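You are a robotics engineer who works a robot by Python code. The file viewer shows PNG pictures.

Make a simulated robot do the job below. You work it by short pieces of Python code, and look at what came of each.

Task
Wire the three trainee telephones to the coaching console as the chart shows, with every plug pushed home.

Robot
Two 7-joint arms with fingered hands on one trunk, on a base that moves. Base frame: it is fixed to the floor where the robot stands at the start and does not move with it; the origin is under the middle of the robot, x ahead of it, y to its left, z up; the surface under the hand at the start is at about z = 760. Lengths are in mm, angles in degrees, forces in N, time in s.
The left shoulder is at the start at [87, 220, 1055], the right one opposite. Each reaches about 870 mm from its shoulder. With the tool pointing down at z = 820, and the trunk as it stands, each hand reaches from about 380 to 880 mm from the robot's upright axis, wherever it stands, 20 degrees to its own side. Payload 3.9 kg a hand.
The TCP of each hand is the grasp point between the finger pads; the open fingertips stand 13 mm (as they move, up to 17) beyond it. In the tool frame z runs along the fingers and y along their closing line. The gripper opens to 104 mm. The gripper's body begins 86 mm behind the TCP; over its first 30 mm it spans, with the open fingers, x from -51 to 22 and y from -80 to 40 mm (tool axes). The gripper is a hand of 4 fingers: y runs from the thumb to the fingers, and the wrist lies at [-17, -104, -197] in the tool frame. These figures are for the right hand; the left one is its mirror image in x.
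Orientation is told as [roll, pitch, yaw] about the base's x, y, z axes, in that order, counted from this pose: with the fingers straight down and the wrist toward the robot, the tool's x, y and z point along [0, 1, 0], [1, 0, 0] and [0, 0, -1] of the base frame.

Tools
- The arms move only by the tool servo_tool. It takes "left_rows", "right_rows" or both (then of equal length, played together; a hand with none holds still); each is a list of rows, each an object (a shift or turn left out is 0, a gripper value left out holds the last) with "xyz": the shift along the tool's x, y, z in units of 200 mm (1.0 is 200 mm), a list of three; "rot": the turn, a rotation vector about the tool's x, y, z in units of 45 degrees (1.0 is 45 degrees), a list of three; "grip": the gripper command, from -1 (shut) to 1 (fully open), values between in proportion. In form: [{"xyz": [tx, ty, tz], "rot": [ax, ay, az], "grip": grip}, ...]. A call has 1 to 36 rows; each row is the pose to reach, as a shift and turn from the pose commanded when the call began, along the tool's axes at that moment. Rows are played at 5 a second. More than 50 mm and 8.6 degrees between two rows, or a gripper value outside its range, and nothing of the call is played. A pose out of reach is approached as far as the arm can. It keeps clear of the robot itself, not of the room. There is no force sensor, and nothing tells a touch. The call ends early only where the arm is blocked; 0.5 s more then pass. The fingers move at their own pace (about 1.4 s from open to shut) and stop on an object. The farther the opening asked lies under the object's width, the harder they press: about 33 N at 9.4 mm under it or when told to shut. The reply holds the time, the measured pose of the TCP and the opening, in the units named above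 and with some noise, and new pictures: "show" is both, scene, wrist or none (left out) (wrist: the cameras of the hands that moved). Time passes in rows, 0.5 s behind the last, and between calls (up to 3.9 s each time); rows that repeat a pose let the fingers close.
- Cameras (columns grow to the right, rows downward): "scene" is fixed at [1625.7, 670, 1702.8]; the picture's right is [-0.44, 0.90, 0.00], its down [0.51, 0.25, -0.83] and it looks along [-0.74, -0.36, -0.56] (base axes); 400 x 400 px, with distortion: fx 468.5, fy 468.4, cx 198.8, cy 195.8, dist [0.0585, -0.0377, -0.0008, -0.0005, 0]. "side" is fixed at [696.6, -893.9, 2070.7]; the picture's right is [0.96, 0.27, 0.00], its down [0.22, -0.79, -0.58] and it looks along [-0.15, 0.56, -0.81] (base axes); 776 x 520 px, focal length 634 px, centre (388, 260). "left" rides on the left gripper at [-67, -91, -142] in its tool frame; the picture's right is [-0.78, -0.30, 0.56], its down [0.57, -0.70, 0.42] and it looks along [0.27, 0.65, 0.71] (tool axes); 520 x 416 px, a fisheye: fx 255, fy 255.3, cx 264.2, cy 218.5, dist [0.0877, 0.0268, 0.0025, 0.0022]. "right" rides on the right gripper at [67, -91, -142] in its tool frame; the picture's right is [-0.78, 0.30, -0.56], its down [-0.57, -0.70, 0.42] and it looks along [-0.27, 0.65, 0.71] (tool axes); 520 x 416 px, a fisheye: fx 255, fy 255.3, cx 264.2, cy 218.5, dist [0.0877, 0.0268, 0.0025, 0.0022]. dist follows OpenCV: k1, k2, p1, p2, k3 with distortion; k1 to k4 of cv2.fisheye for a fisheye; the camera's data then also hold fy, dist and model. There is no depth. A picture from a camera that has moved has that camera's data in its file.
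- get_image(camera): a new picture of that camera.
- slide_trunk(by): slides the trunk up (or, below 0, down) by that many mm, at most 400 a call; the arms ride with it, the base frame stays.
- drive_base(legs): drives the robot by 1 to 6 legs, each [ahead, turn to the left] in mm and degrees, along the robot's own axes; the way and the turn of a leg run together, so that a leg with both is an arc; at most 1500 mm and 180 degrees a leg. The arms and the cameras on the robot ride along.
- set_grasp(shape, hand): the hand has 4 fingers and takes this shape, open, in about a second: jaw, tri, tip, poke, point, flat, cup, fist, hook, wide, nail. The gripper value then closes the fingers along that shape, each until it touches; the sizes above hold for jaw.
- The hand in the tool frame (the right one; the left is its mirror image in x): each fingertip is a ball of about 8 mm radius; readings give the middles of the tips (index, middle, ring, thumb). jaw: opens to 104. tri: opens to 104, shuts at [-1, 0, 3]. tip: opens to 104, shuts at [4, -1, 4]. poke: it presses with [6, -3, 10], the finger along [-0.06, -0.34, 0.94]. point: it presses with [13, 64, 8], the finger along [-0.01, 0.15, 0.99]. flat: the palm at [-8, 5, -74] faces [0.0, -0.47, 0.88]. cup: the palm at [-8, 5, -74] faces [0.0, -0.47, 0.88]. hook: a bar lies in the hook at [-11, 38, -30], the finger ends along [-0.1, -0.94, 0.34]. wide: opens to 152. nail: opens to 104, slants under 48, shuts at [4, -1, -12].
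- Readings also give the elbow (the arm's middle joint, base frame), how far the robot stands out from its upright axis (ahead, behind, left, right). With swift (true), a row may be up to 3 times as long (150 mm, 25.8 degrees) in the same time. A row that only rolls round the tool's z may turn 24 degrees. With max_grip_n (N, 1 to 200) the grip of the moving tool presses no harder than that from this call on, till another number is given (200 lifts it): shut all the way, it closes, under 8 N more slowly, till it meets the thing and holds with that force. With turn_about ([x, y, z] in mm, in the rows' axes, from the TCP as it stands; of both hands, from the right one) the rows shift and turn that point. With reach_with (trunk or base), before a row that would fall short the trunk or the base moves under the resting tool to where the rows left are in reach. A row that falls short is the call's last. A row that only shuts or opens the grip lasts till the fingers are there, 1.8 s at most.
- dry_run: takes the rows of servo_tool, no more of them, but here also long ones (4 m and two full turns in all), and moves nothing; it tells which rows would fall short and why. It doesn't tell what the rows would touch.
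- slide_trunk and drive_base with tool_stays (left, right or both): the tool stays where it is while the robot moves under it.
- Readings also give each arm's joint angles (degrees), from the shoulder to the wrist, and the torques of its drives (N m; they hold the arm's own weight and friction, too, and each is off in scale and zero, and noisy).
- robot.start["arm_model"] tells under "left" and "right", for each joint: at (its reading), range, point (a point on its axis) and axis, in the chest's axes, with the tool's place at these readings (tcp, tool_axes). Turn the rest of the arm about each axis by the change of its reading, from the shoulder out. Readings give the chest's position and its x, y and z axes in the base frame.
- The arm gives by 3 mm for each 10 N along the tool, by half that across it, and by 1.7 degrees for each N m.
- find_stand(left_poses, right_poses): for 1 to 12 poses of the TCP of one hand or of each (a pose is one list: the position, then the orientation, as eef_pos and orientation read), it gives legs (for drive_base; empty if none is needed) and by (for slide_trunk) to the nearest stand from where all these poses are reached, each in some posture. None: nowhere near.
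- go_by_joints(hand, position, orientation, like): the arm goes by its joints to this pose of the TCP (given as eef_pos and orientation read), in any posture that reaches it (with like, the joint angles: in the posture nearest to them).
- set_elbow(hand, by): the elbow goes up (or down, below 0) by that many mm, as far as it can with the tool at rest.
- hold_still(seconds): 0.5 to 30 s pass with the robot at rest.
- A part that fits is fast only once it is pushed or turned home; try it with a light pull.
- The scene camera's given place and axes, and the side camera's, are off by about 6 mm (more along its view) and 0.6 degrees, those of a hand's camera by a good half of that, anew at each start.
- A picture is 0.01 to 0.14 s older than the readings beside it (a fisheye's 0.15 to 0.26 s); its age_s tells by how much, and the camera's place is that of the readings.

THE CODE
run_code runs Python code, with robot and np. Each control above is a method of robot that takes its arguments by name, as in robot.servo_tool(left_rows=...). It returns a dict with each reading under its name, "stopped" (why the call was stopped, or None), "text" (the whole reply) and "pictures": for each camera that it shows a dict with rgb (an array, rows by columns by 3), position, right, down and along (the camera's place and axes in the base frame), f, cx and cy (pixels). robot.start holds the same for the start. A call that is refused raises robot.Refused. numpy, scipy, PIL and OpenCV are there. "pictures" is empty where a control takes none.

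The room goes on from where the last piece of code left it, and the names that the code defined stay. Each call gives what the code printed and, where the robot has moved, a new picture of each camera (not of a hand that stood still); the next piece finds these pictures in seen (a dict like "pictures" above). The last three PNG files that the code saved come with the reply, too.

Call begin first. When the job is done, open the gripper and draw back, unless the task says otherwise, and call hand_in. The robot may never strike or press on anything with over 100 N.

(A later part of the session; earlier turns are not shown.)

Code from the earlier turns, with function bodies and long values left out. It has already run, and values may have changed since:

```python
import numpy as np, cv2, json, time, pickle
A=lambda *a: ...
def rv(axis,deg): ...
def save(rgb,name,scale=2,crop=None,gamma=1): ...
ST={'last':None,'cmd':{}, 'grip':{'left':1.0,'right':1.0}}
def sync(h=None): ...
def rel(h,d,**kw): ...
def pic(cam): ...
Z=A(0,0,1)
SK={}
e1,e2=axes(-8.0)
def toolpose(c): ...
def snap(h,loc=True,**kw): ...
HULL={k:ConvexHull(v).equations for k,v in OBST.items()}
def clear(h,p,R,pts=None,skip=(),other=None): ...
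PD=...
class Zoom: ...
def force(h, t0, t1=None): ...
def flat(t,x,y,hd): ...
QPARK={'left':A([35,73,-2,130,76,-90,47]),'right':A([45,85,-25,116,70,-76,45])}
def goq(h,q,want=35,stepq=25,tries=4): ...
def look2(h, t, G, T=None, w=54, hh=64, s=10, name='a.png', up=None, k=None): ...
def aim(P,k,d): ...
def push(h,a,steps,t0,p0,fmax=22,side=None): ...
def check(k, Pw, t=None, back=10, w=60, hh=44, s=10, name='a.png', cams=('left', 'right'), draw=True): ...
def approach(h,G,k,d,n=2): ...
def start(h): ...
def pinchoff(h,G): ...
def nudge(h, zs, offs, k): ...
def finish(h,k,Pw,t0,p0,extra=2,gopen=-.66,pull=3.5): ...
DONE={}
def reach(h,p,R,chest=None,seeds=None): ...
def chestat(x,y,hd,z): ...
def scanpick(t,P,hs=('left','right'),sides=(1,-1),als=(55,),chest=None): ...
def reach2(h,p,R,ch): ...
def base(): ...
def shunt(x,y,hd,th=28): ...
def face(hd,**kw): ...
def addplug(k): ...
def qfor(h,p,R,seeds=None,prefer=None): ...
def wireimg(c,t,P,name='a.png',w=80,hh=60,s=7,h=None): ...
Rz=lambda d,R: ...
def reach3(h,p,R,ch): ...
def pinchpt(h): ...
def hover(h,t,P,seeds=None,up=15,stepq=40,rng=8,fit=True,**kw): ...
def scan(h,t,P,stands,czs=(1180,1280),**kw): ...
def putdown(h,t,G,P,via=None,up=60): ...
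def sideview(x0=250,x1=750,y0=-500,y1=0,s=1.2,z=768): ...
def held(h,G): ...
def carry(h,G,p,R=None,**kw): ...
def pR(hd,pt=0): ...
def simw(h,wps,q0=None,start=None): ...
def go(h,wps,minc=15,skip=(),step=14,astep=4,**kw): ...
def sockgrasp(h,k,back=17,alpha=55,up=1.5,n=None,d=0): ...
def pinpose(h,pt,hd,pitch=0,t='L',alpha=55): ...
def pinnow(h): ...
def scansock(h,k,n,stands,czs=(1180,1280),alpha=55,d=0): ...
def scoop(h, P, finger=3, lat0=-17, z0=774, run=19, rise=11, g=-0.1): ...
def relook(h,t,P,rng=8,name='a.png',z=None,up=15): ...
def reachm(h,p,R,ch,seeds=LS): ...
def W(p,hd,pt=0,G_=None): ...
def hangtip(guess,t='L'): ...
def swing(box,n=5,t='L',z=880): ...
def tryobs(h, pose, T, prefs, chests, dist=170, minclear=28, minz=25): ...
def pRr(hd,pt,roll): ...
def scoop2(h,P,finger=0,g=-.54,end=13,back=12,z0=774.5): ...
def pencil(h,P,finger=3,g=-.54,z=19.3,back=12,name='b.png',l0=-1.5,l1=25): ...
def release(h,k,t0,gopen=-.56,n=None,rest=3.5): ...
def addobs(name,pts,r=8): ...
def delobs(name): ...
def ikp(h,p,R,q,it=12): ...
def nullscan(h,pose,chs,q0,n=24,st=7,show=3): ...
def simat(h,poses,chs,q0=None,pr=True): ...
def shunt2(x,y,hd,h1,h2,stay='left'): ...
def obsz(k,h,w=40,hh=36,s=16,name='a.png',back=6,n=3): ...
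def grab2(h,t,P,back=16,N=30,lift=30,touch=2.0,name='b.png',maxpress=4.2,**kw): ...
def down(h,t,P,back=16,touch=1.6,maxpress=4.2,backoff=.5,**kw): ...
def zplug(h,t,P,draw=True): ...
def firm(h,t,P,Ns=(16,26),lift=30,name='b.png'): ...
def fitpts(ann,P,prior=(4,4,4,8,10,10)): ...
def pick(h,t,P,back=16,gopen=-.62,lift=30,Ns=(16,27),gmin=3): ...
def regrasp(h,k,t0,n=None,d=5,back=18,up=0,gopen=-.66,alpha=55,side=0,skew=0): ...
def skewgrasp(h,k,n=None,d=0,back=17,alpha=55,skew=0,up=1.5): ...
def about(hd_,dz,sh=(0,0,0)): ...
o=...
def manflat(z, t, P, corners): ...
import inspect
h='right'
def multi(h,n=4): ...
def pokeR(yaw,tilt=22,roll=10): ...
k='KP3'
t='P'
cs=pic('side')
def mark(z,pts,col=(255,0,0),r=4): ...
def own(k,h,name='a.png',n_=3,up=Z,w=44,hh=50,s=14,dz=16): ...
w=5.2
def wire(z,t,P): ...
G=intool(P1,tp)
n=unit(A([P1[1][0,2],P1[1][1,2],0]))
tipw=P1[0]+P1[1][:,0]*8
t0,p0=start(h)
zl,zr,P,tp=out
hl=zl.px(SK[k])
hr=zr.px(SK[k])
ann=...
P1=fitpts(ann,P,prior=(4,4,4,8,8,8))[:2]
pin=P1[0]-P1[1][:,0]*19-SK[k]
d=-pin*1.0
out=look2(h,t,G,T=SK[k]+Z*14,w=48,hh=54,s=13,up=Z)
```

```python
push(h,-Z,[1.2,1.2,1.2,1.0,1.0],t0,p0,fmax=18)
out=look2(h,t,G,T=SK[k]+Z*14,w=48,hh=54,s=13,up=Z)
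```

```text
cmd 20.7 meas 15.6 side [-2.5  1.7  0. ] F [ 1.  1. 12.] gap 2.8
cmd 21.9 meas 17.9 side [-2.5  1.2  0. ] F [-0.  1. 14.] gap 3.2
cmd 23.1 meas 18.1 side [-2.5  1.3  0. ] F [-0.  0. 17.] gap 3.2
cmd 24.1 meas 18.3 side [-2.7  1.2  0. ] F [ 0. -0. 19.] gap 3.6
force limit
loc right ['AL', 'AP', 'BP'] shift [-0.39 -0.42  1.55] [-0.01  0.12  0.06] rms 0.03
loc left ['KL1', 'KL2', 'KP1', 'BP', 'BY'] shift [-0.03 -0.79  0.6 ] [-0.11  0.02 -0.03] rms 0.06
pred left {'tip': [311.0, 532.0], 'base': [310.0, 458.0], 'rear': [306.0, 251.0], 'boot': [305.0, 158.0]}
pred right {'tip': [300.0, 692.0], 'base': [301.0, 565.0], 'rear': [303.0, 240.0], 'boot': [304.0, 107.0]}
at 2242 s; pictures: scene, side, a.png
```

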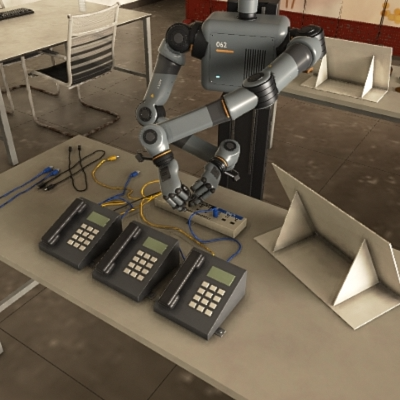

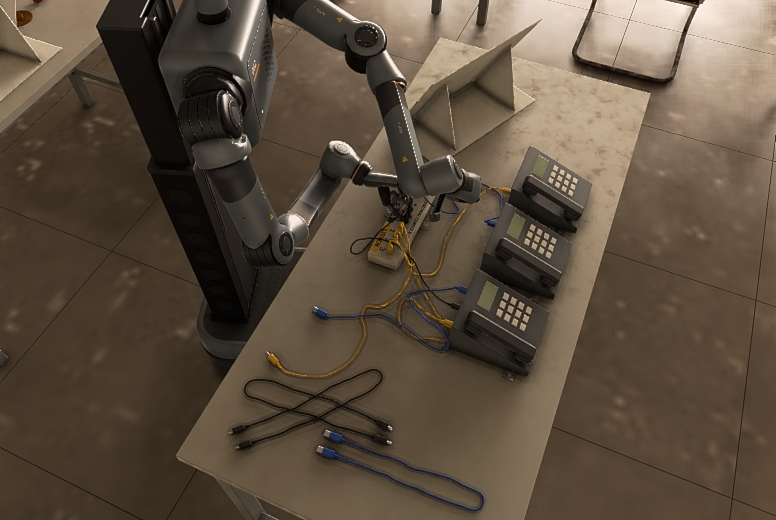

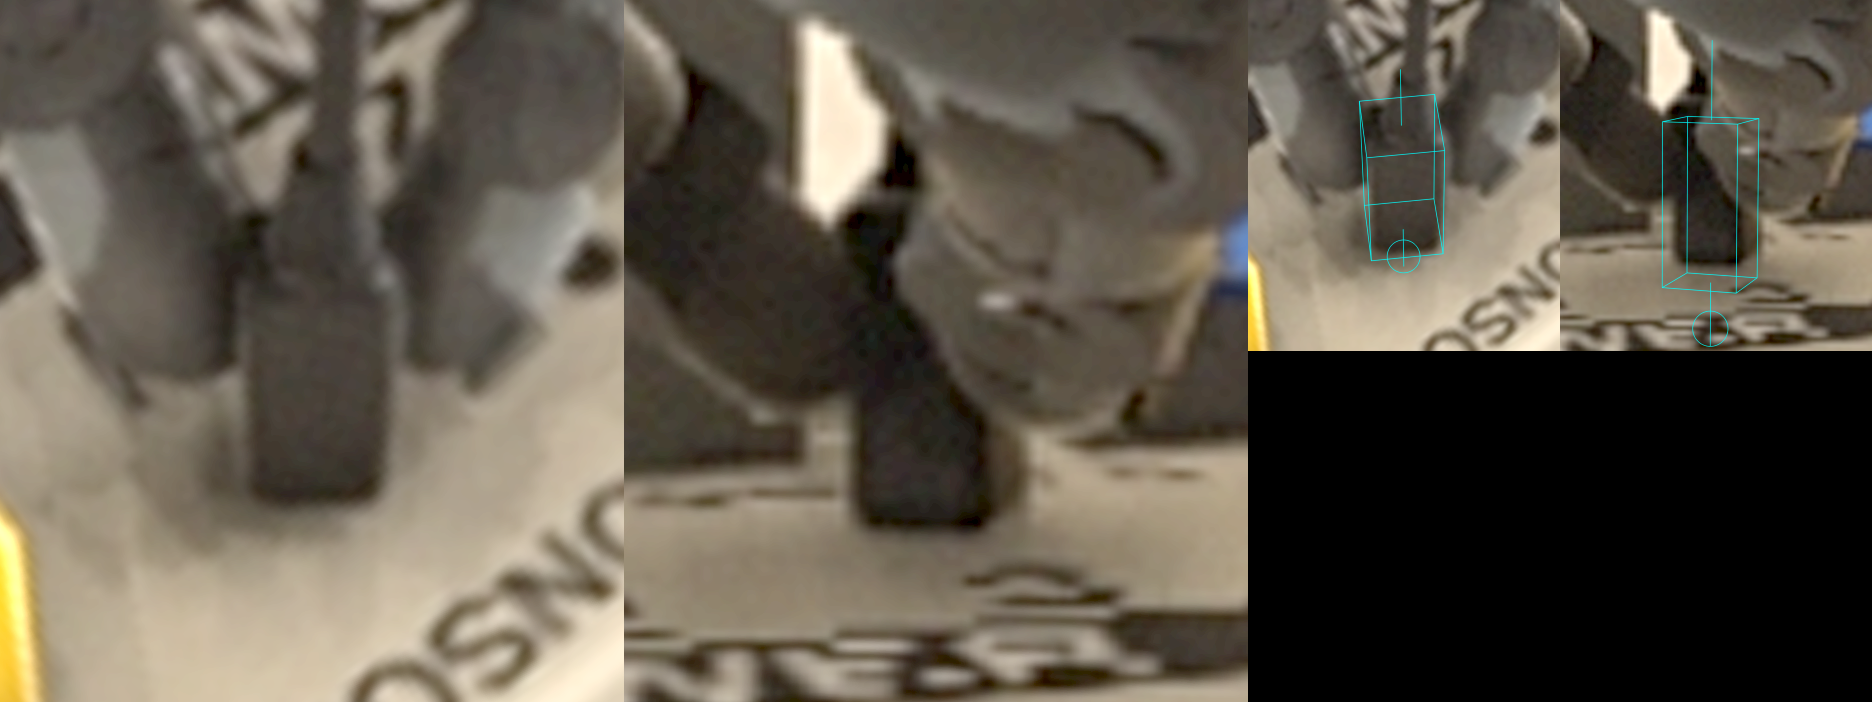

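```python
release(h,k,t0,gopen=-.67)
p,R=ST['cmd'][h]
go(h,[(p+n*14+Z*2,R),(p+n*32+Z*4,R)],skip=('console','cordK','plugK'),step=7)
c=multi(h,4); print('cam',c['position']-SK[k])
zz=[Zoom(c,SK[kk]+Z*8,w=30,h=36,s=16,up=Z) for kk in ('KL3','KP3','KY1','KY2')]
save(np.hstack([z_.im for z_ in zz]),'a.png',1)
cl=snap('left',verbose=False); save(cl['rgb'],'b.png',scale=5,crop=(280,270,520,416),gamma=.7)
```

```text
F before opening [-1.31  0.69  2.34]
open 17.3
sim right err 0 margin 23 [  8.  19. -71.  95. -57. -90.  51.] {'console': (6, 'hand5'), 'plugKY1': (18, 'hand5'), 'plugKL3': (18, 'hand3'), 'arch': (29, 'hand5'), 'archB': (24, 'hand3'), 'cordK': (15, 'hand9')}
right t 2247.7 pos [444.6 119.6 819.5] rpy [-49.8 -16.5  29.7] gap 17.3 err [ 1.42 -0.29  1.03] [-0.19 -0.13 -0.02] 
   q [ 15.7  22.3 -78.4  96.3 -49.3 -96.5  54.9] elbow [ 224.6 -166.9  969.8] stopped None
cam [-185.94  104.77   39.95]
at 2249 s; pictures: scene, right, side, a.png, b.png
```

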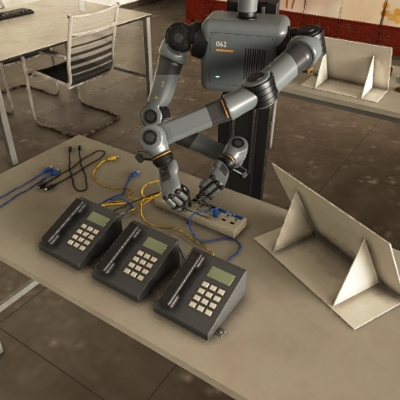

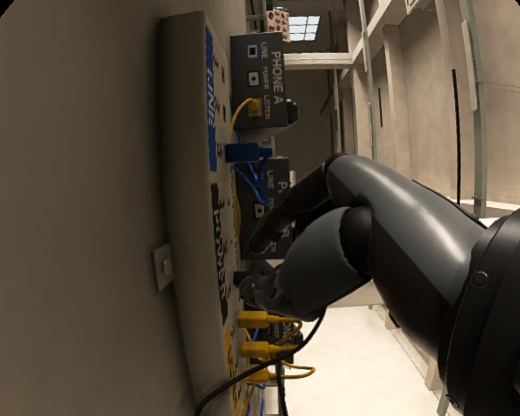

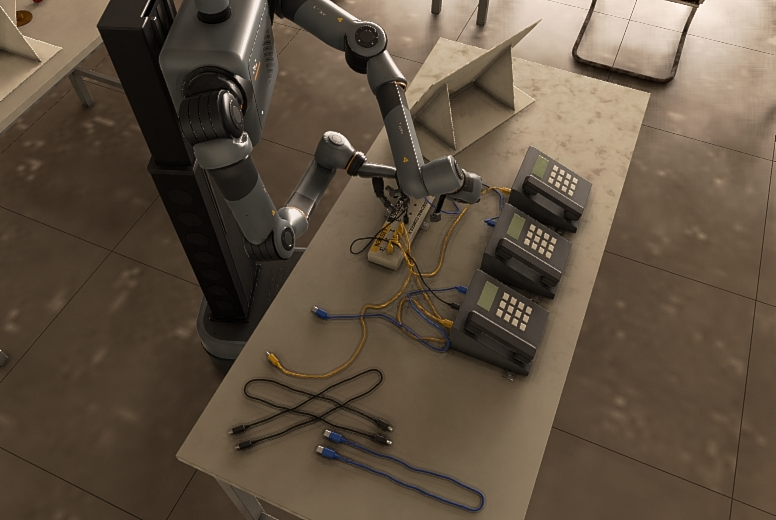

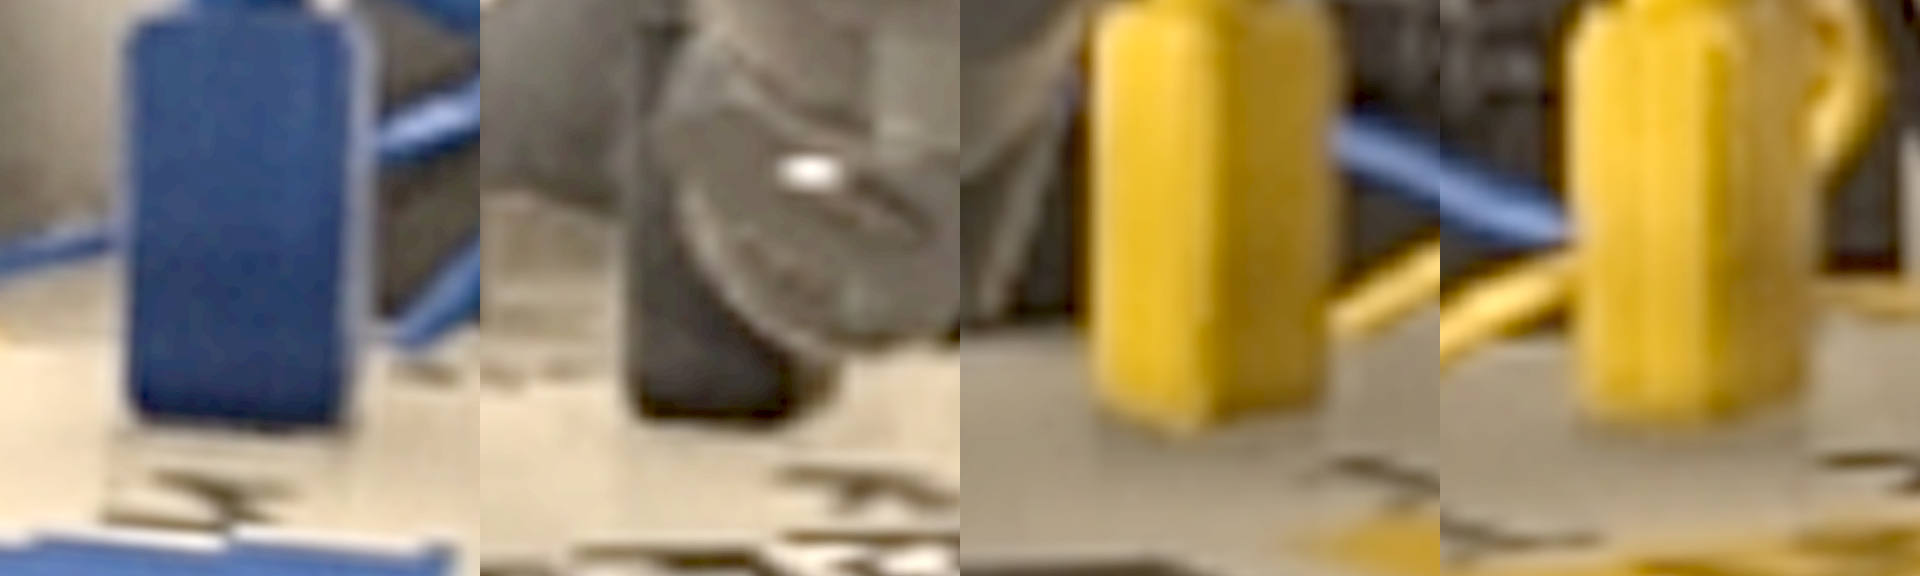

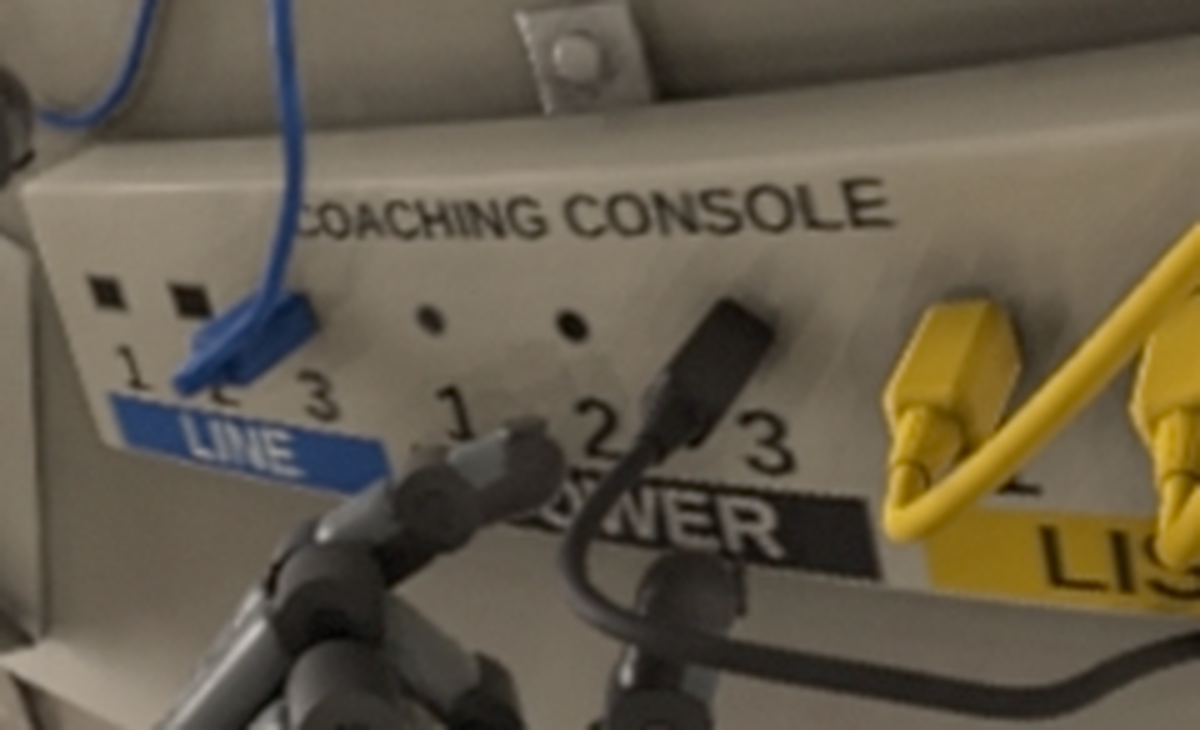

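```python
DONE[k]='K1'
p,R=ST['cmd'][h]
go(h,[(p+n*30+Z*15-e1*10,R),(p+n*50+Z*60-e1*40,R)],skip=('console','cordK'),step=12)
addplug(k)
r=goq('left',QPARK['left'],want=25)
print(PD)
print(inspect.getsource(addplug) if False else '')
for kk,hh_ in (('KL2','right'),('KL2','left')):
  for nn,nm in ((-e1,'front'),(e1,'back')):
    for back,d_ in ((16,0),(20,0),(20,5),(20,12)):
        ps,Rs=sockgrasp(hh_,kk,back=back,n=nn,d=d_)
        print(kk,hh_,nm,back,d_,{k_:v for k_,v in clear(hh_,ps,Rs).items() if v[0]<25 and k_ not in('archB',)})
```

```text
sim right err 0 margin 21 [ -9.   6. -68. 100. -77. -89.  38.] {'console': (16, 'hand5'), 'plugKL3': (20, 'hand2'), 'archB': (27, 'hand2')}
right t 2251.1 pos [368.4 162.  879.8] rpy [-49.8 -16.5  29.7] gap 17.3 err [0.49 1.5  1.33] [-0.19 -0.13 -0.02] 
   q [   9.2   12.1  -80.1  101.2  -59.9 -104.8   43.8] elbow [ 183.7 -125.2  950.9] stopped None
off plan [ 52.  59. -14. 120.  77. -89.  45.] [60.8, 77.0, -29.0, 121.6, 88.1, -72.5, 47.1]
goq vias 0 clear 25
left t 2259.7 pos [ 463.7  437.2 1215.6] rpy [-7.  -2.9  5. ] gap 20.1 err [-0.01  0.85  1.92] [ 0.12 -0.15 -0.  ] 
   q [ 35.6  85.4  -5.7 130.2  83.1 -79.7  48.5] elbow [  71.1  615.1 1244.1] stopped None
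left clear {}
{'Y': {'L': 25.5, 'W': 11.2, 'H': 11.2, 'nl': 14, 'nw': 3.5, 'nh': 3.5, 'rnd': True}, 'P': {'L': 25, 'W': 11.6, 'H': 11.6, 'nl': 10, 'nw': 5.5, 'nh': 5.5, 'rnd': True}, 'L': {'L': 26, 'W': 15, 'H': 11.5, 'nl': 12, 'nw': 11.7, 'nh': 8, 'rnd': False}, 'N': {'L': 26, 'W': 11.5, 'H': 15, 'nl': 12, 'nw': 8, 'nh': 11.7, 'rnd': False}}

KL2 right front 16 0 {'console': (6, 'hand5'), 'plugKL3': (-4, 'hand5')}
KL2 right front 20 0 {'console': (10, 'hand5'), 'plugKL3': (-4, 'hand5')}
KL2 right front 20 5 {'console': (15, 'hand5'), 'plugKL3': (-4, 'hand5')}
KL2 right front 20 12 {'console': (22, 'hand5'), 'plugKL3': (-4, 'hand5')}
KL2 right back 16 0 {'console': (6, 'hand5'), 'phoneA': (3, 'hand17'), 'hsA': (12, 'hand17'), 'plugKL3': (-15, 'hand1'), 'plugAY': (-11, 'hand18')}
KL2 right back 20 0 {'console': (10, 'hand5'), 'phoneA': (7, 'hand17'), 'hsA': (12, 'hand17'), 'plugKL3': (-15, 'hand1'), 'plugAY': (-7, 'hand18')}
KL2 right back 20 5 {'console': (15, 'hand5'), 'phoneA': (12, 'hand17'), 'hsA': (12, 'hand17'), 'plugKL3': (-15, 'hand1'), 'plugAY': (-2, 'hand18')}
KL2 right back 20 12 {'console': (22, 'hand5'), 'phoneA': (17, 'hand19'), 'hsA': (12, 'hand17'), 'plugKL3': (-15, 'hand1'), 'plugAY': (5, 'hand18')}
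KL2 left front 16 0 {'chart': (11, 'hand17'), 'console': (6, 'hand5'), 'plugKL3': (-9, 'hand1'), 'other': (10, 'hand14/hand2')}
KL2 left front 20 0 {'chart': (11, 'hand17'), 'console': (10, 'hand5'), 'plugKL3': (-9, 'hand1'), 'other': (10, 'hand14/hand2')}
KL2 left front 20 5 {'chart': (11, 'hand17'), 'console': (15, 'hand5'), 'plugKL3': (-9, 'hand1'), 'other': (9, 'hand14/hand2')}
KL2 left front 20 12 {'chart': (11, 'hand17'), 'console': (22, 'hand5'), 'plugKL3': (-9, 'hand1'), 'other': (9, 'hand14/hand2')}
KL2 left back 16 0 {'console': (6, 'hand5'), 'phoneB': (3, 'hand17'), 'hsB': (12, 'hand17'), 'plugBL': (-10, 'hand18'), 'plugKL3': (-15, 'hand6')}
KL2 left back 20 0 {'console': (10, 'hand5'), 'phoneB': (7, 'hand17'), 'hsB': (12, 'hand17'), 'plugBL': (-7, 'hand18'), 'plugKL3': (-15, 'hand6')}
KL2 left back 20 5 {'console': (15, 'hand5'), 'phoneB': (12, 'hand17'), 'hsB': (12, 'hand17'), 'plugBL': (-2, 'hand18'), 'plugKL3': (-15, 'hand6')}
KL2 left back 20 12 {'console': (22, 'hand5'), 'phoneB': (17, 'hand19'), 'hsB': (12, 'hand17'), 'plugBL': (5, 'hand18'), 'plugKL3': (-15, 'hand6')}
at 2260 s; pictures: scene, right, left, side
```

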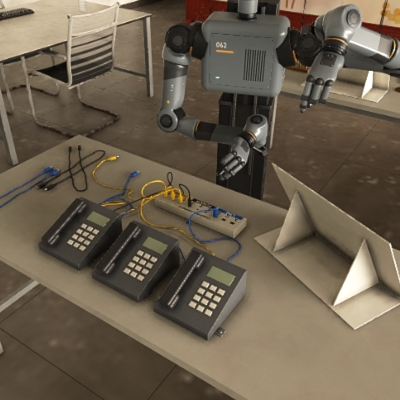

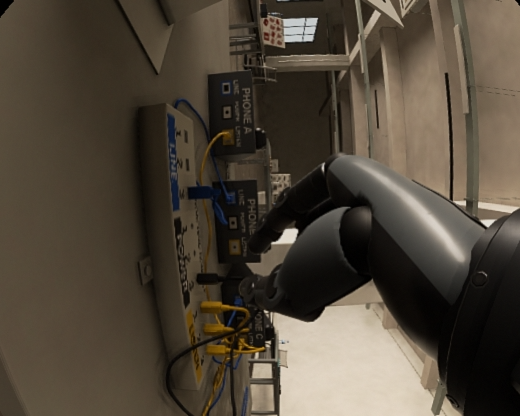

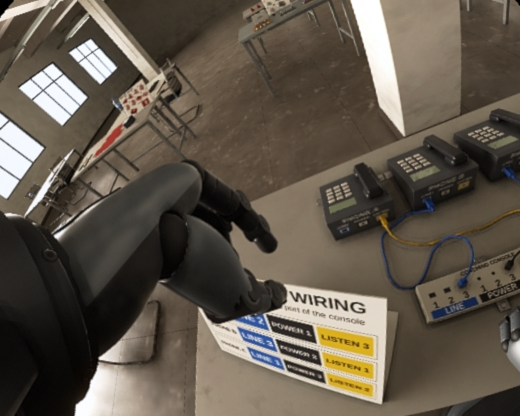

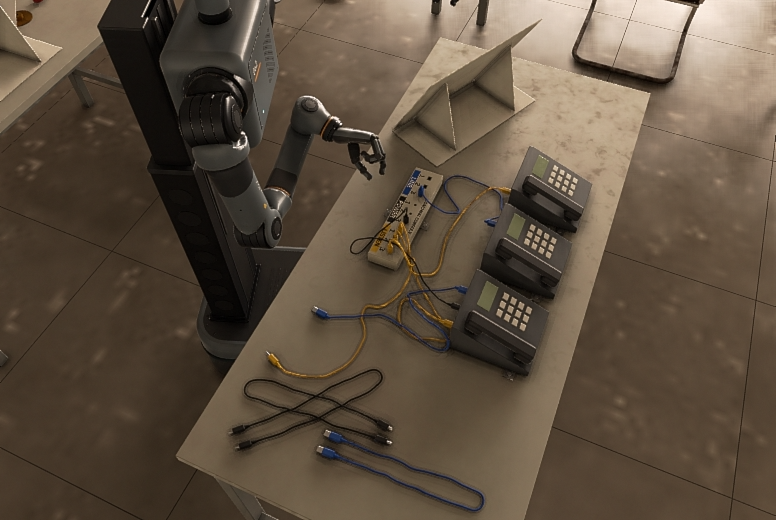

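```python
H0=dict(HULL)
for kk in ('KP2','KP1'):
  for hh_ in ('left','right'):
    for ang in (-60,-40,-20,0,20,40,60):
        nn=rv(Z,ang)@(-e1)
        ps,Rs=sockgrasp(hh_,kk,back=17,n=nn,d=0)
        print(kk,hh_,ang,{k_:v for k_,v in clear(hh_,ps,Rs).items() if v[0]<15 and k_ not in('archB','console','other')})
```

```text
KP2 left -60 {'chart': (-12, 'hand19'), 'plugKL3': (-17, 'hand8'), 'plugKP3': (5, 'hand0')}
KP2 left -40 {'chart': (-19, 'hand17'), 'plugKL3': (-10, 'hand7'), 'plugKP3': (0, 'hand0')}
KP2 left -20 {'plugKL3': (10, 'hand7'), 'cordK': (8, 'hand11'), 'plugKP3': (-4, 'hand0')}
KP2 left 0 {'cordK': (2, 'hand11'), 'plugKP3': (-9, 'hand1')}
KP2 left 20 {'plugKY1': (8, 'hand2'), 'arch': (11, 'hand2'), 'cordK': (-7, 'hand9'), 'plugKP3': (-15, 'hand1')}
KP2 left 40 {'plugKY2': (13, 'hand4'), 'plugKY1': (-2, 'hand3'), 'arch': (6, 'hand3'), 'cordK': (-15, 'hand3'), 'plugKP3': (-13, 'hand1')}
KP2 left 60 {'plugKY2': (5, 'hand4'), 'plugKY1': (-8, 'hand3'), 'arch': (-10, 'hand4'), 'cordK': (-9, 'hand14'), 'plugKP3': (-12, 'hand9')}
KP2 right -60 {'plugKL3': (-8, 'hand3'), 'plugKP3': (7, 'hand5')}
KP2 right -40 {'plugKL3': (-2, 'hand3'), 'plugKP3': (2, 'hand5')}
KP2 right -20 {'plugKL3': (8, 'hand2'), 'plugKP3': (-2, 'hand5')}
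KP2 right 0 {'cordK': (12, 'hand12'), 'plugKP3': (-4, 'hand5')}
KP2 right 20 {'plugKY1': (10, 'hand7'), 'arch': (14, 'hand6'), 'cordK': (-1, 'hand7'), 'plugKP3': (-10, 'hand6')}
KP2 right 40 {'plugKY2': (-2, 'hand15'), 'plugKY1': (-10, 'hand7'), 'plugKY3': (-2, 'hand15'), 'arch': (-2, 'hand7'), 'cordK': (-17, 'hand8'), 'plugKP3': (-17, 'hand6')}
KP2 right 60 {'plugKY2': (-6, 'hand15'), 'plugKY1': (-17, 'hand8'), 'plugKY3': (-6, 'hand15'), 'arch': (-22, 'hand15'), 'cordK': (-21, 'hand14'), 'plugKP3': (-17, 'hand6')}
KP1 left -60 {'chart': (-25, 'hand19'), 'plugKL3': (-11, 'hand6')}
KP1 left -40 {'chart': (-48, 'hand17'), 'plugKL3': (-15, 'hand6')}
KP1 left -20 {'chart': (7, 'hand17'), 'plugKL3': (-10, 'hand6')}
KP1 left 0 {'plugKL3': (1, 'hand6'), 'plugKP3': (9, 'hand2')}
KP1 left 20 {'plugKL3': (4, 'hand5'), 'cordK': (12, 'hand9'), 'plugKP3': (2, 'hand2')}
KP1 left 40 {'plugKY1': (13, 'hand4'), 'plugKL3': (8, 'hand5'), 'cordK': (2, 'hand3'), 'plugKP3': (-2, 'hand3')}
KP1 left 60 {'plugKY1': (5, 'hand4'), 'plugKL3': (13, 'hand5'), 'arch': (6, 'hand4'), 'cordK': (-17, 'hand4'), 'plugKP3': (-14, 'hand3')}
KP1 right -60 {'plugKL3': (-17, 'hand2')}
KP1 right -40 {'plugKL3': (-13, 'hand2')}
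KP1 right -20 {'plugKL3': (-9, 'hand1')}
KP1 right 0 {'plugKL3': (-8, 'hand1')}
KP1 right 20 {'plugKL3': (0, 'hand1'), 'cordK': (7, 'hand15'), 'plugKP3': (10, 'hand7')}
KP1 right 40 {'plugKY2': (-2, 'hand15'), 'plugKY1': (-2, 'hand15'), 'plugKL3': (6, 'hand0'), 'plugKY3': (1, 'hand16'), 'arch': (7, 'hand16'), 'cordK': (-15, 'hand15'), 'plugKP3': (-10, 'hand7')}
KP1 right 60 {'plugKY2': (-6, 'hand15'), 'plugKY1': (-6, 'hand15'), 'plugKL3': (11, 'hand0'), 'plugKY3': (-13, 'hand18'), 'arch': (-22, 'hand16'), 'cordK': (-23, 'hand8'), 'plugKP3': (-17, 'hand7')}
at 2260 s; pictures: none, as the robot has not moved
```

```python
r=goq('right',QPARK['right'],want=25)
im=sideview(150,850,-680,-100,s=2); 
cs=pic('side'); save(cs['rgb'],'b.png',scale=4,crop=(160,280,560,520),gamma=.7)
P=flat('L',450,-475,175)
o=scan('right','L',P,[(-40,y,hd) for y in (-450,-350,-250,-150) for hd in (-30,-8,15)])
print(o)
```

```text
right t 2261.9 pos [499.7  60.6 842. ] rpy [-41.5   0.8  18.9] gap 21.8 err [-37.64  48.78   5.07] [1.7  0.1  0.79] 
   q [ 18.5  27.6 -62.1 106.7 -23.1 -99.6  41.5] elbow [ 254.5 -188.6  983.2] stopped stopped (right hand): the arm was blocked; the commanded pose is now the measured one
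Traceback (most recent call last):
  File "code347", line 1, in <module>
    r=goq('right',QPARK['right'],want=25)
RuntimeError: joint move stopped
at 2262 s; pictures: scene, right, left, side
```

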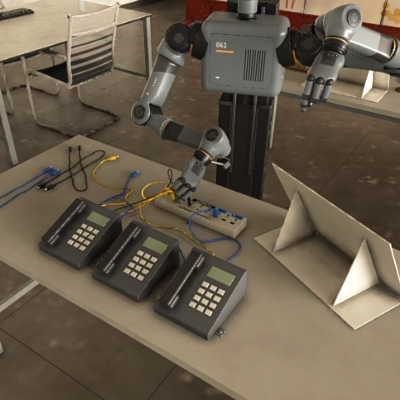

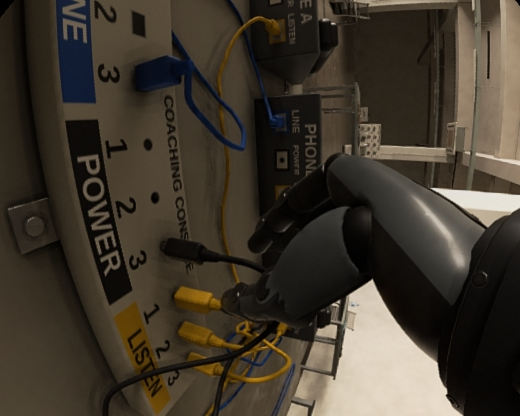

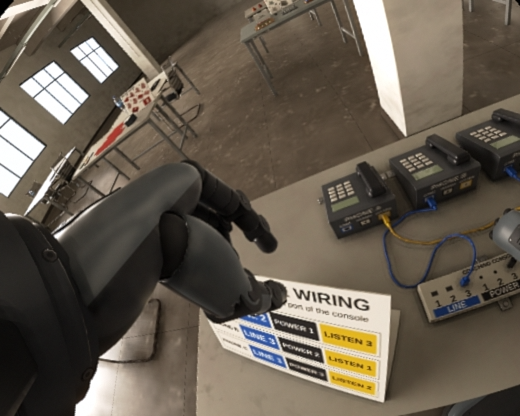

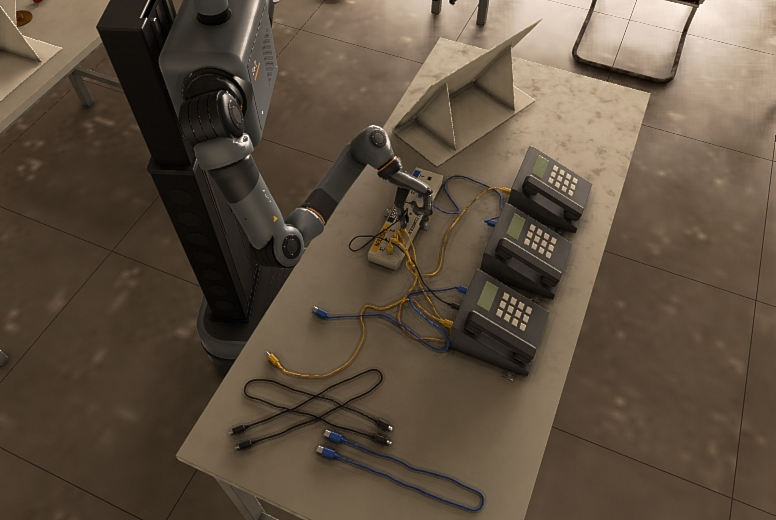

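```python
sync('right') if False else None
print(ST['cmd']['right'][0], ST['last']['right_eef_pos'], ST['last']['right_fingertips'])
c=multi('right',3); save(c['rgb'],'a.png',scale=4,crop=(110,150,400,416),gamma=.65)
cs=pic('side'); save(cs['rgb'],'b.png',scale=8,crop=(340,160,480,300),gamma=.7)
c2=pic('scene'); save(c2['rgb'],'c.png',scale=8,crop=(130,140,260,240),gamma=.7)
p,R=toolpose(c)
for tip in ST['last']['right_fingertips']: print(p+R@A(tip))
print(SK['KY1'],SK['KP3'],SK['KY2'])
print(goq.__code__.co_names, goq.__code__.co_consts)
```

```text
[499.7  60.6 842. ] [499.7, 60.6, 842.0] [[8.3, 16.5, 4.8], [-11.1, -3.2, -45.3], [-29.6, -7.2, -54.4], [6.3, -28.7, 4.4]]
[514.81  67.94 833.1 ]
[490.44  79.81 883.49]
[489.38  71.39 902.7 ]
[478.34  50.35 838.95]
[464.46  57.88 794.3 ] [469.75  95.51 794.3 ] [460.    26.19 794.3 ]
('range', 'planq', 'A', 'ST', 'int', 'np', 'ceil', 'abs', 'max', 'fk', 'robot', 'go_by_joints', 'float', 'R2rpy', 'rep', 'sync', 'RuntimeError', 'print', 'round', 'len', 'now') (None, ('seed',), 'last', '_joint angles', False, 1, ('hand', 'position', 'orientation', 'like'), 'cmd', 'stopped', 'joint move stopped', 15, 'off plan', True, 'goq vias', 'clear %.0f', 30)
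at 2262 s; pictures: scene, left, side, a.png, b.png, c.png
```

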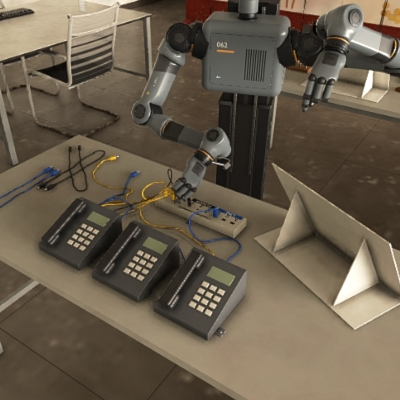

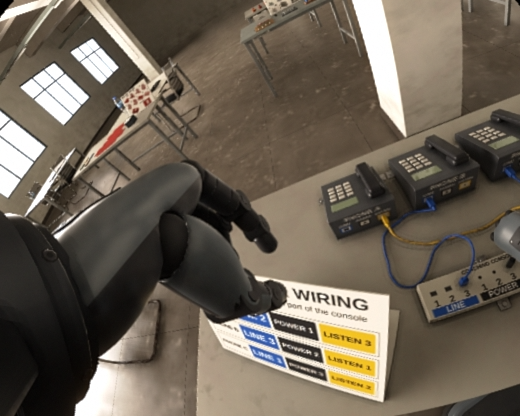

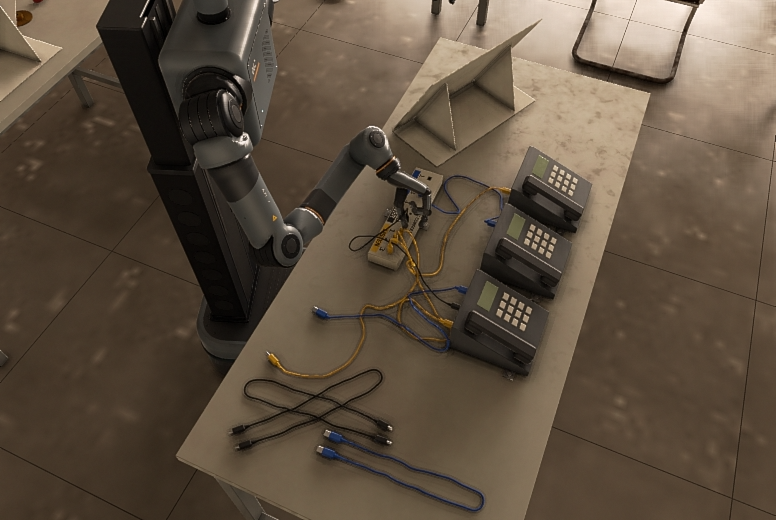

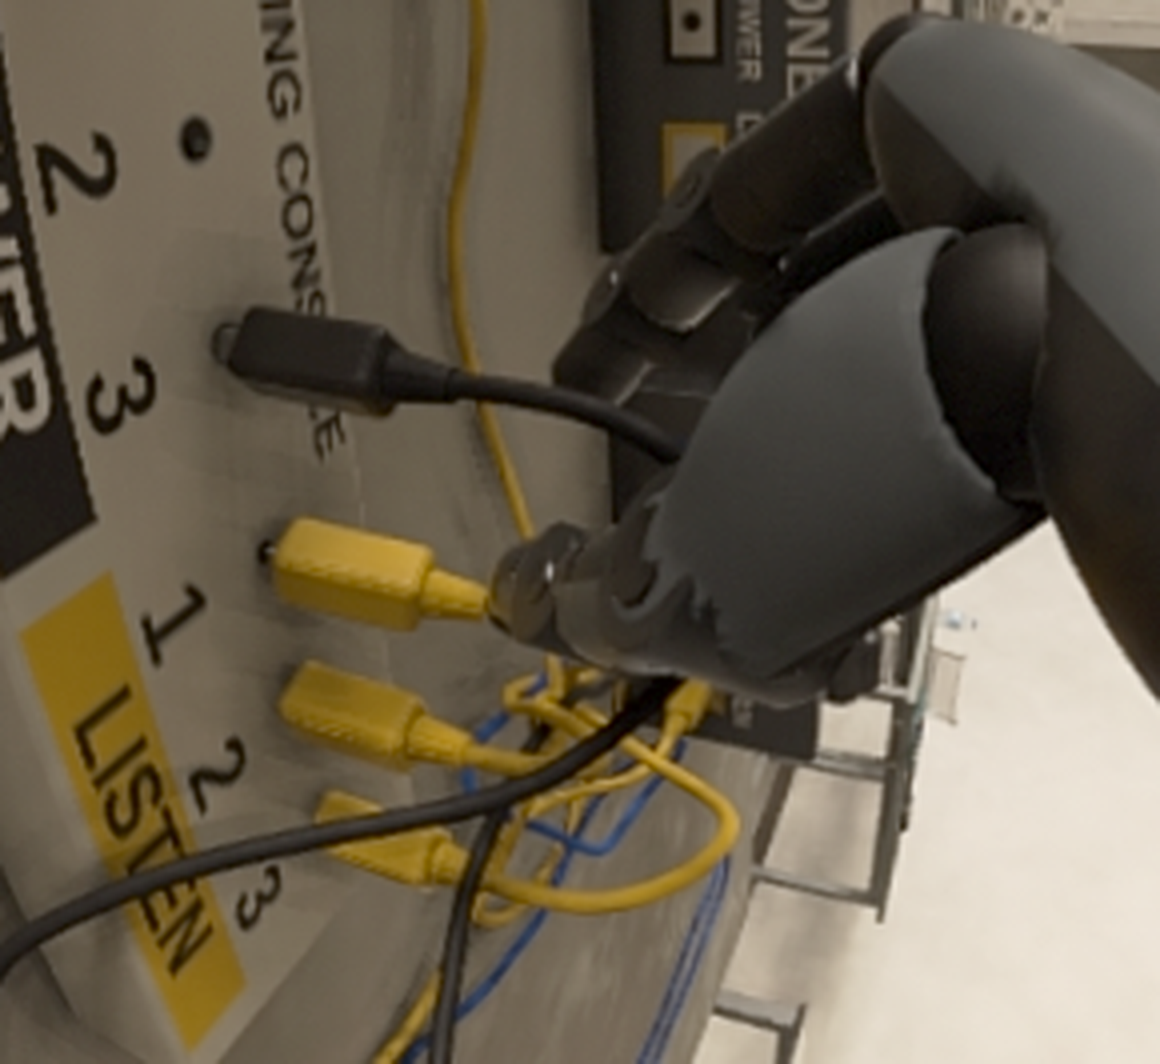

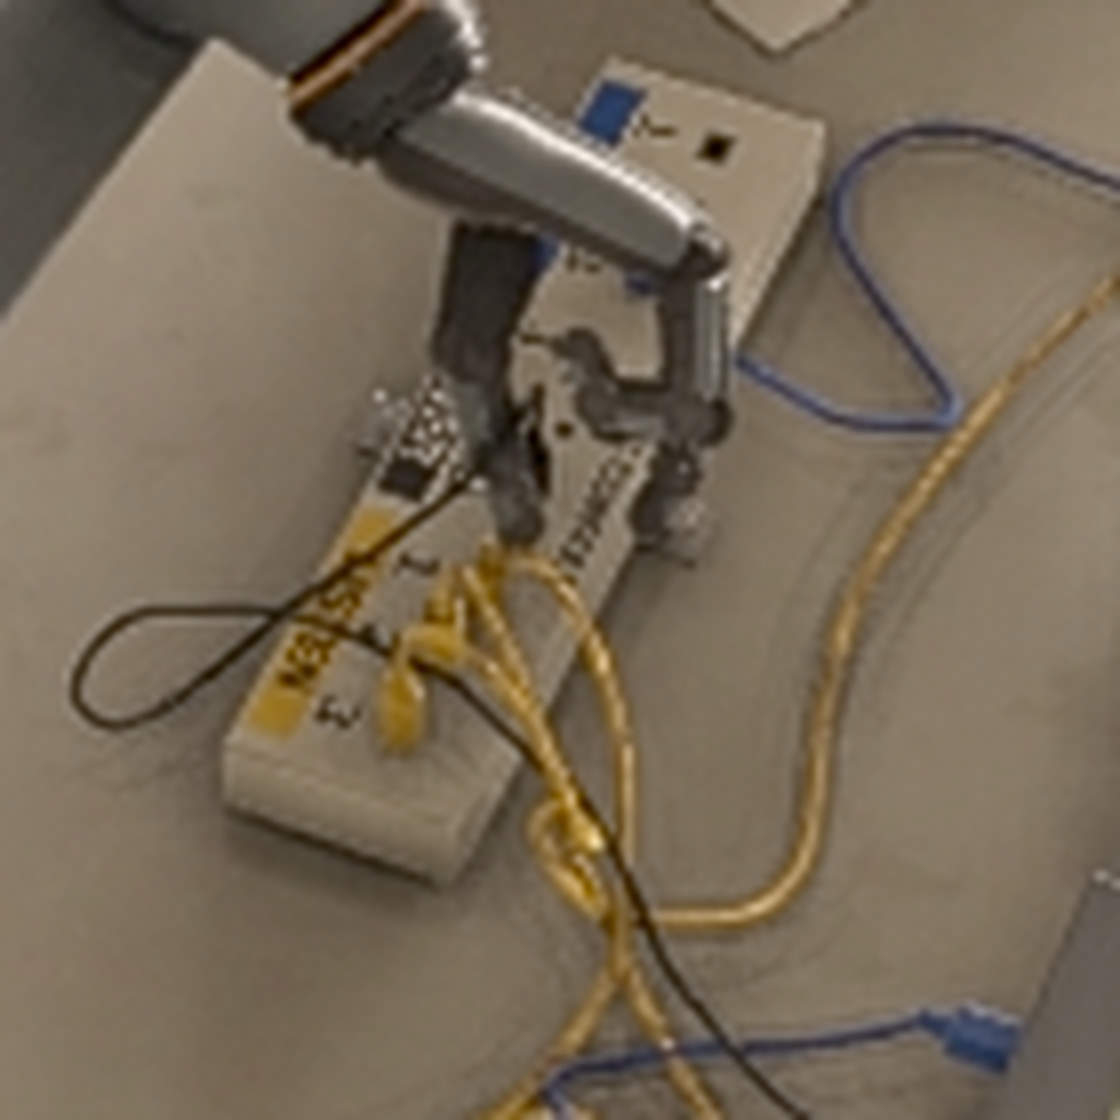

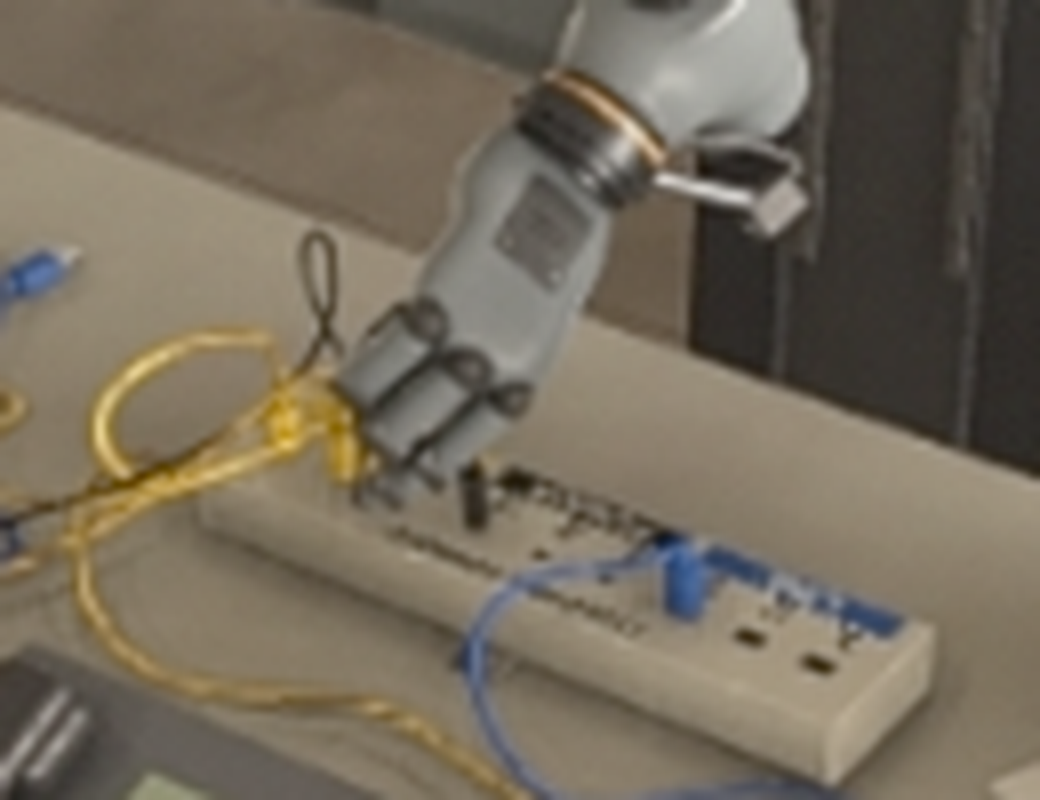

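```python
h='right'
r=robot.hold_still(seconds=.5); ST['last']=r; print(r['right_fingertips'])
p,R=toolpose(c); print(np.round(R,2))
rel(h,Z*7,step=2,quiet=True,hold=1); print(ST['last']['right_fingertips'])
rel(h,A([-.55,.8,.22])*22,step=3,quiet=True,hold=1); print(ST['last']['right_fingertips'])
c=multi('right',2); save(c['rgb'],'a.png',scale=4,crop=(110,150,400,416),gamma=.65)
cs=pic('side'); save(cs['rgb'],'b.png',scale=8,crop=(340,160,480,300),gamma=.7)
```

```text
[[8.3, 16.5, 4.8], [-11.1, -3.2, -45.3], [-29.6, -7.2, -54.4], [-0.2, -22.5, 2.9]]
[[-0.25  0.94  0.21]
 [ 0.7   0.33 -0.64]
 [-0.67 -0.01 -0.74]]
[[8.3, 16.5, 4.8], [-11.1, -3.2, -45.3], [-29.6, -7.2, -54.4], [0.5, -17.8, 3.1]]
[[8.3, 16.5, 4.8], [-11.1, -3.2, -45.3], [-29.6, -7.2, -54.4], [0.5, -17.8, 3.1]]
at 2267 s; pictures: scene, right, side, a.png, b.png
```

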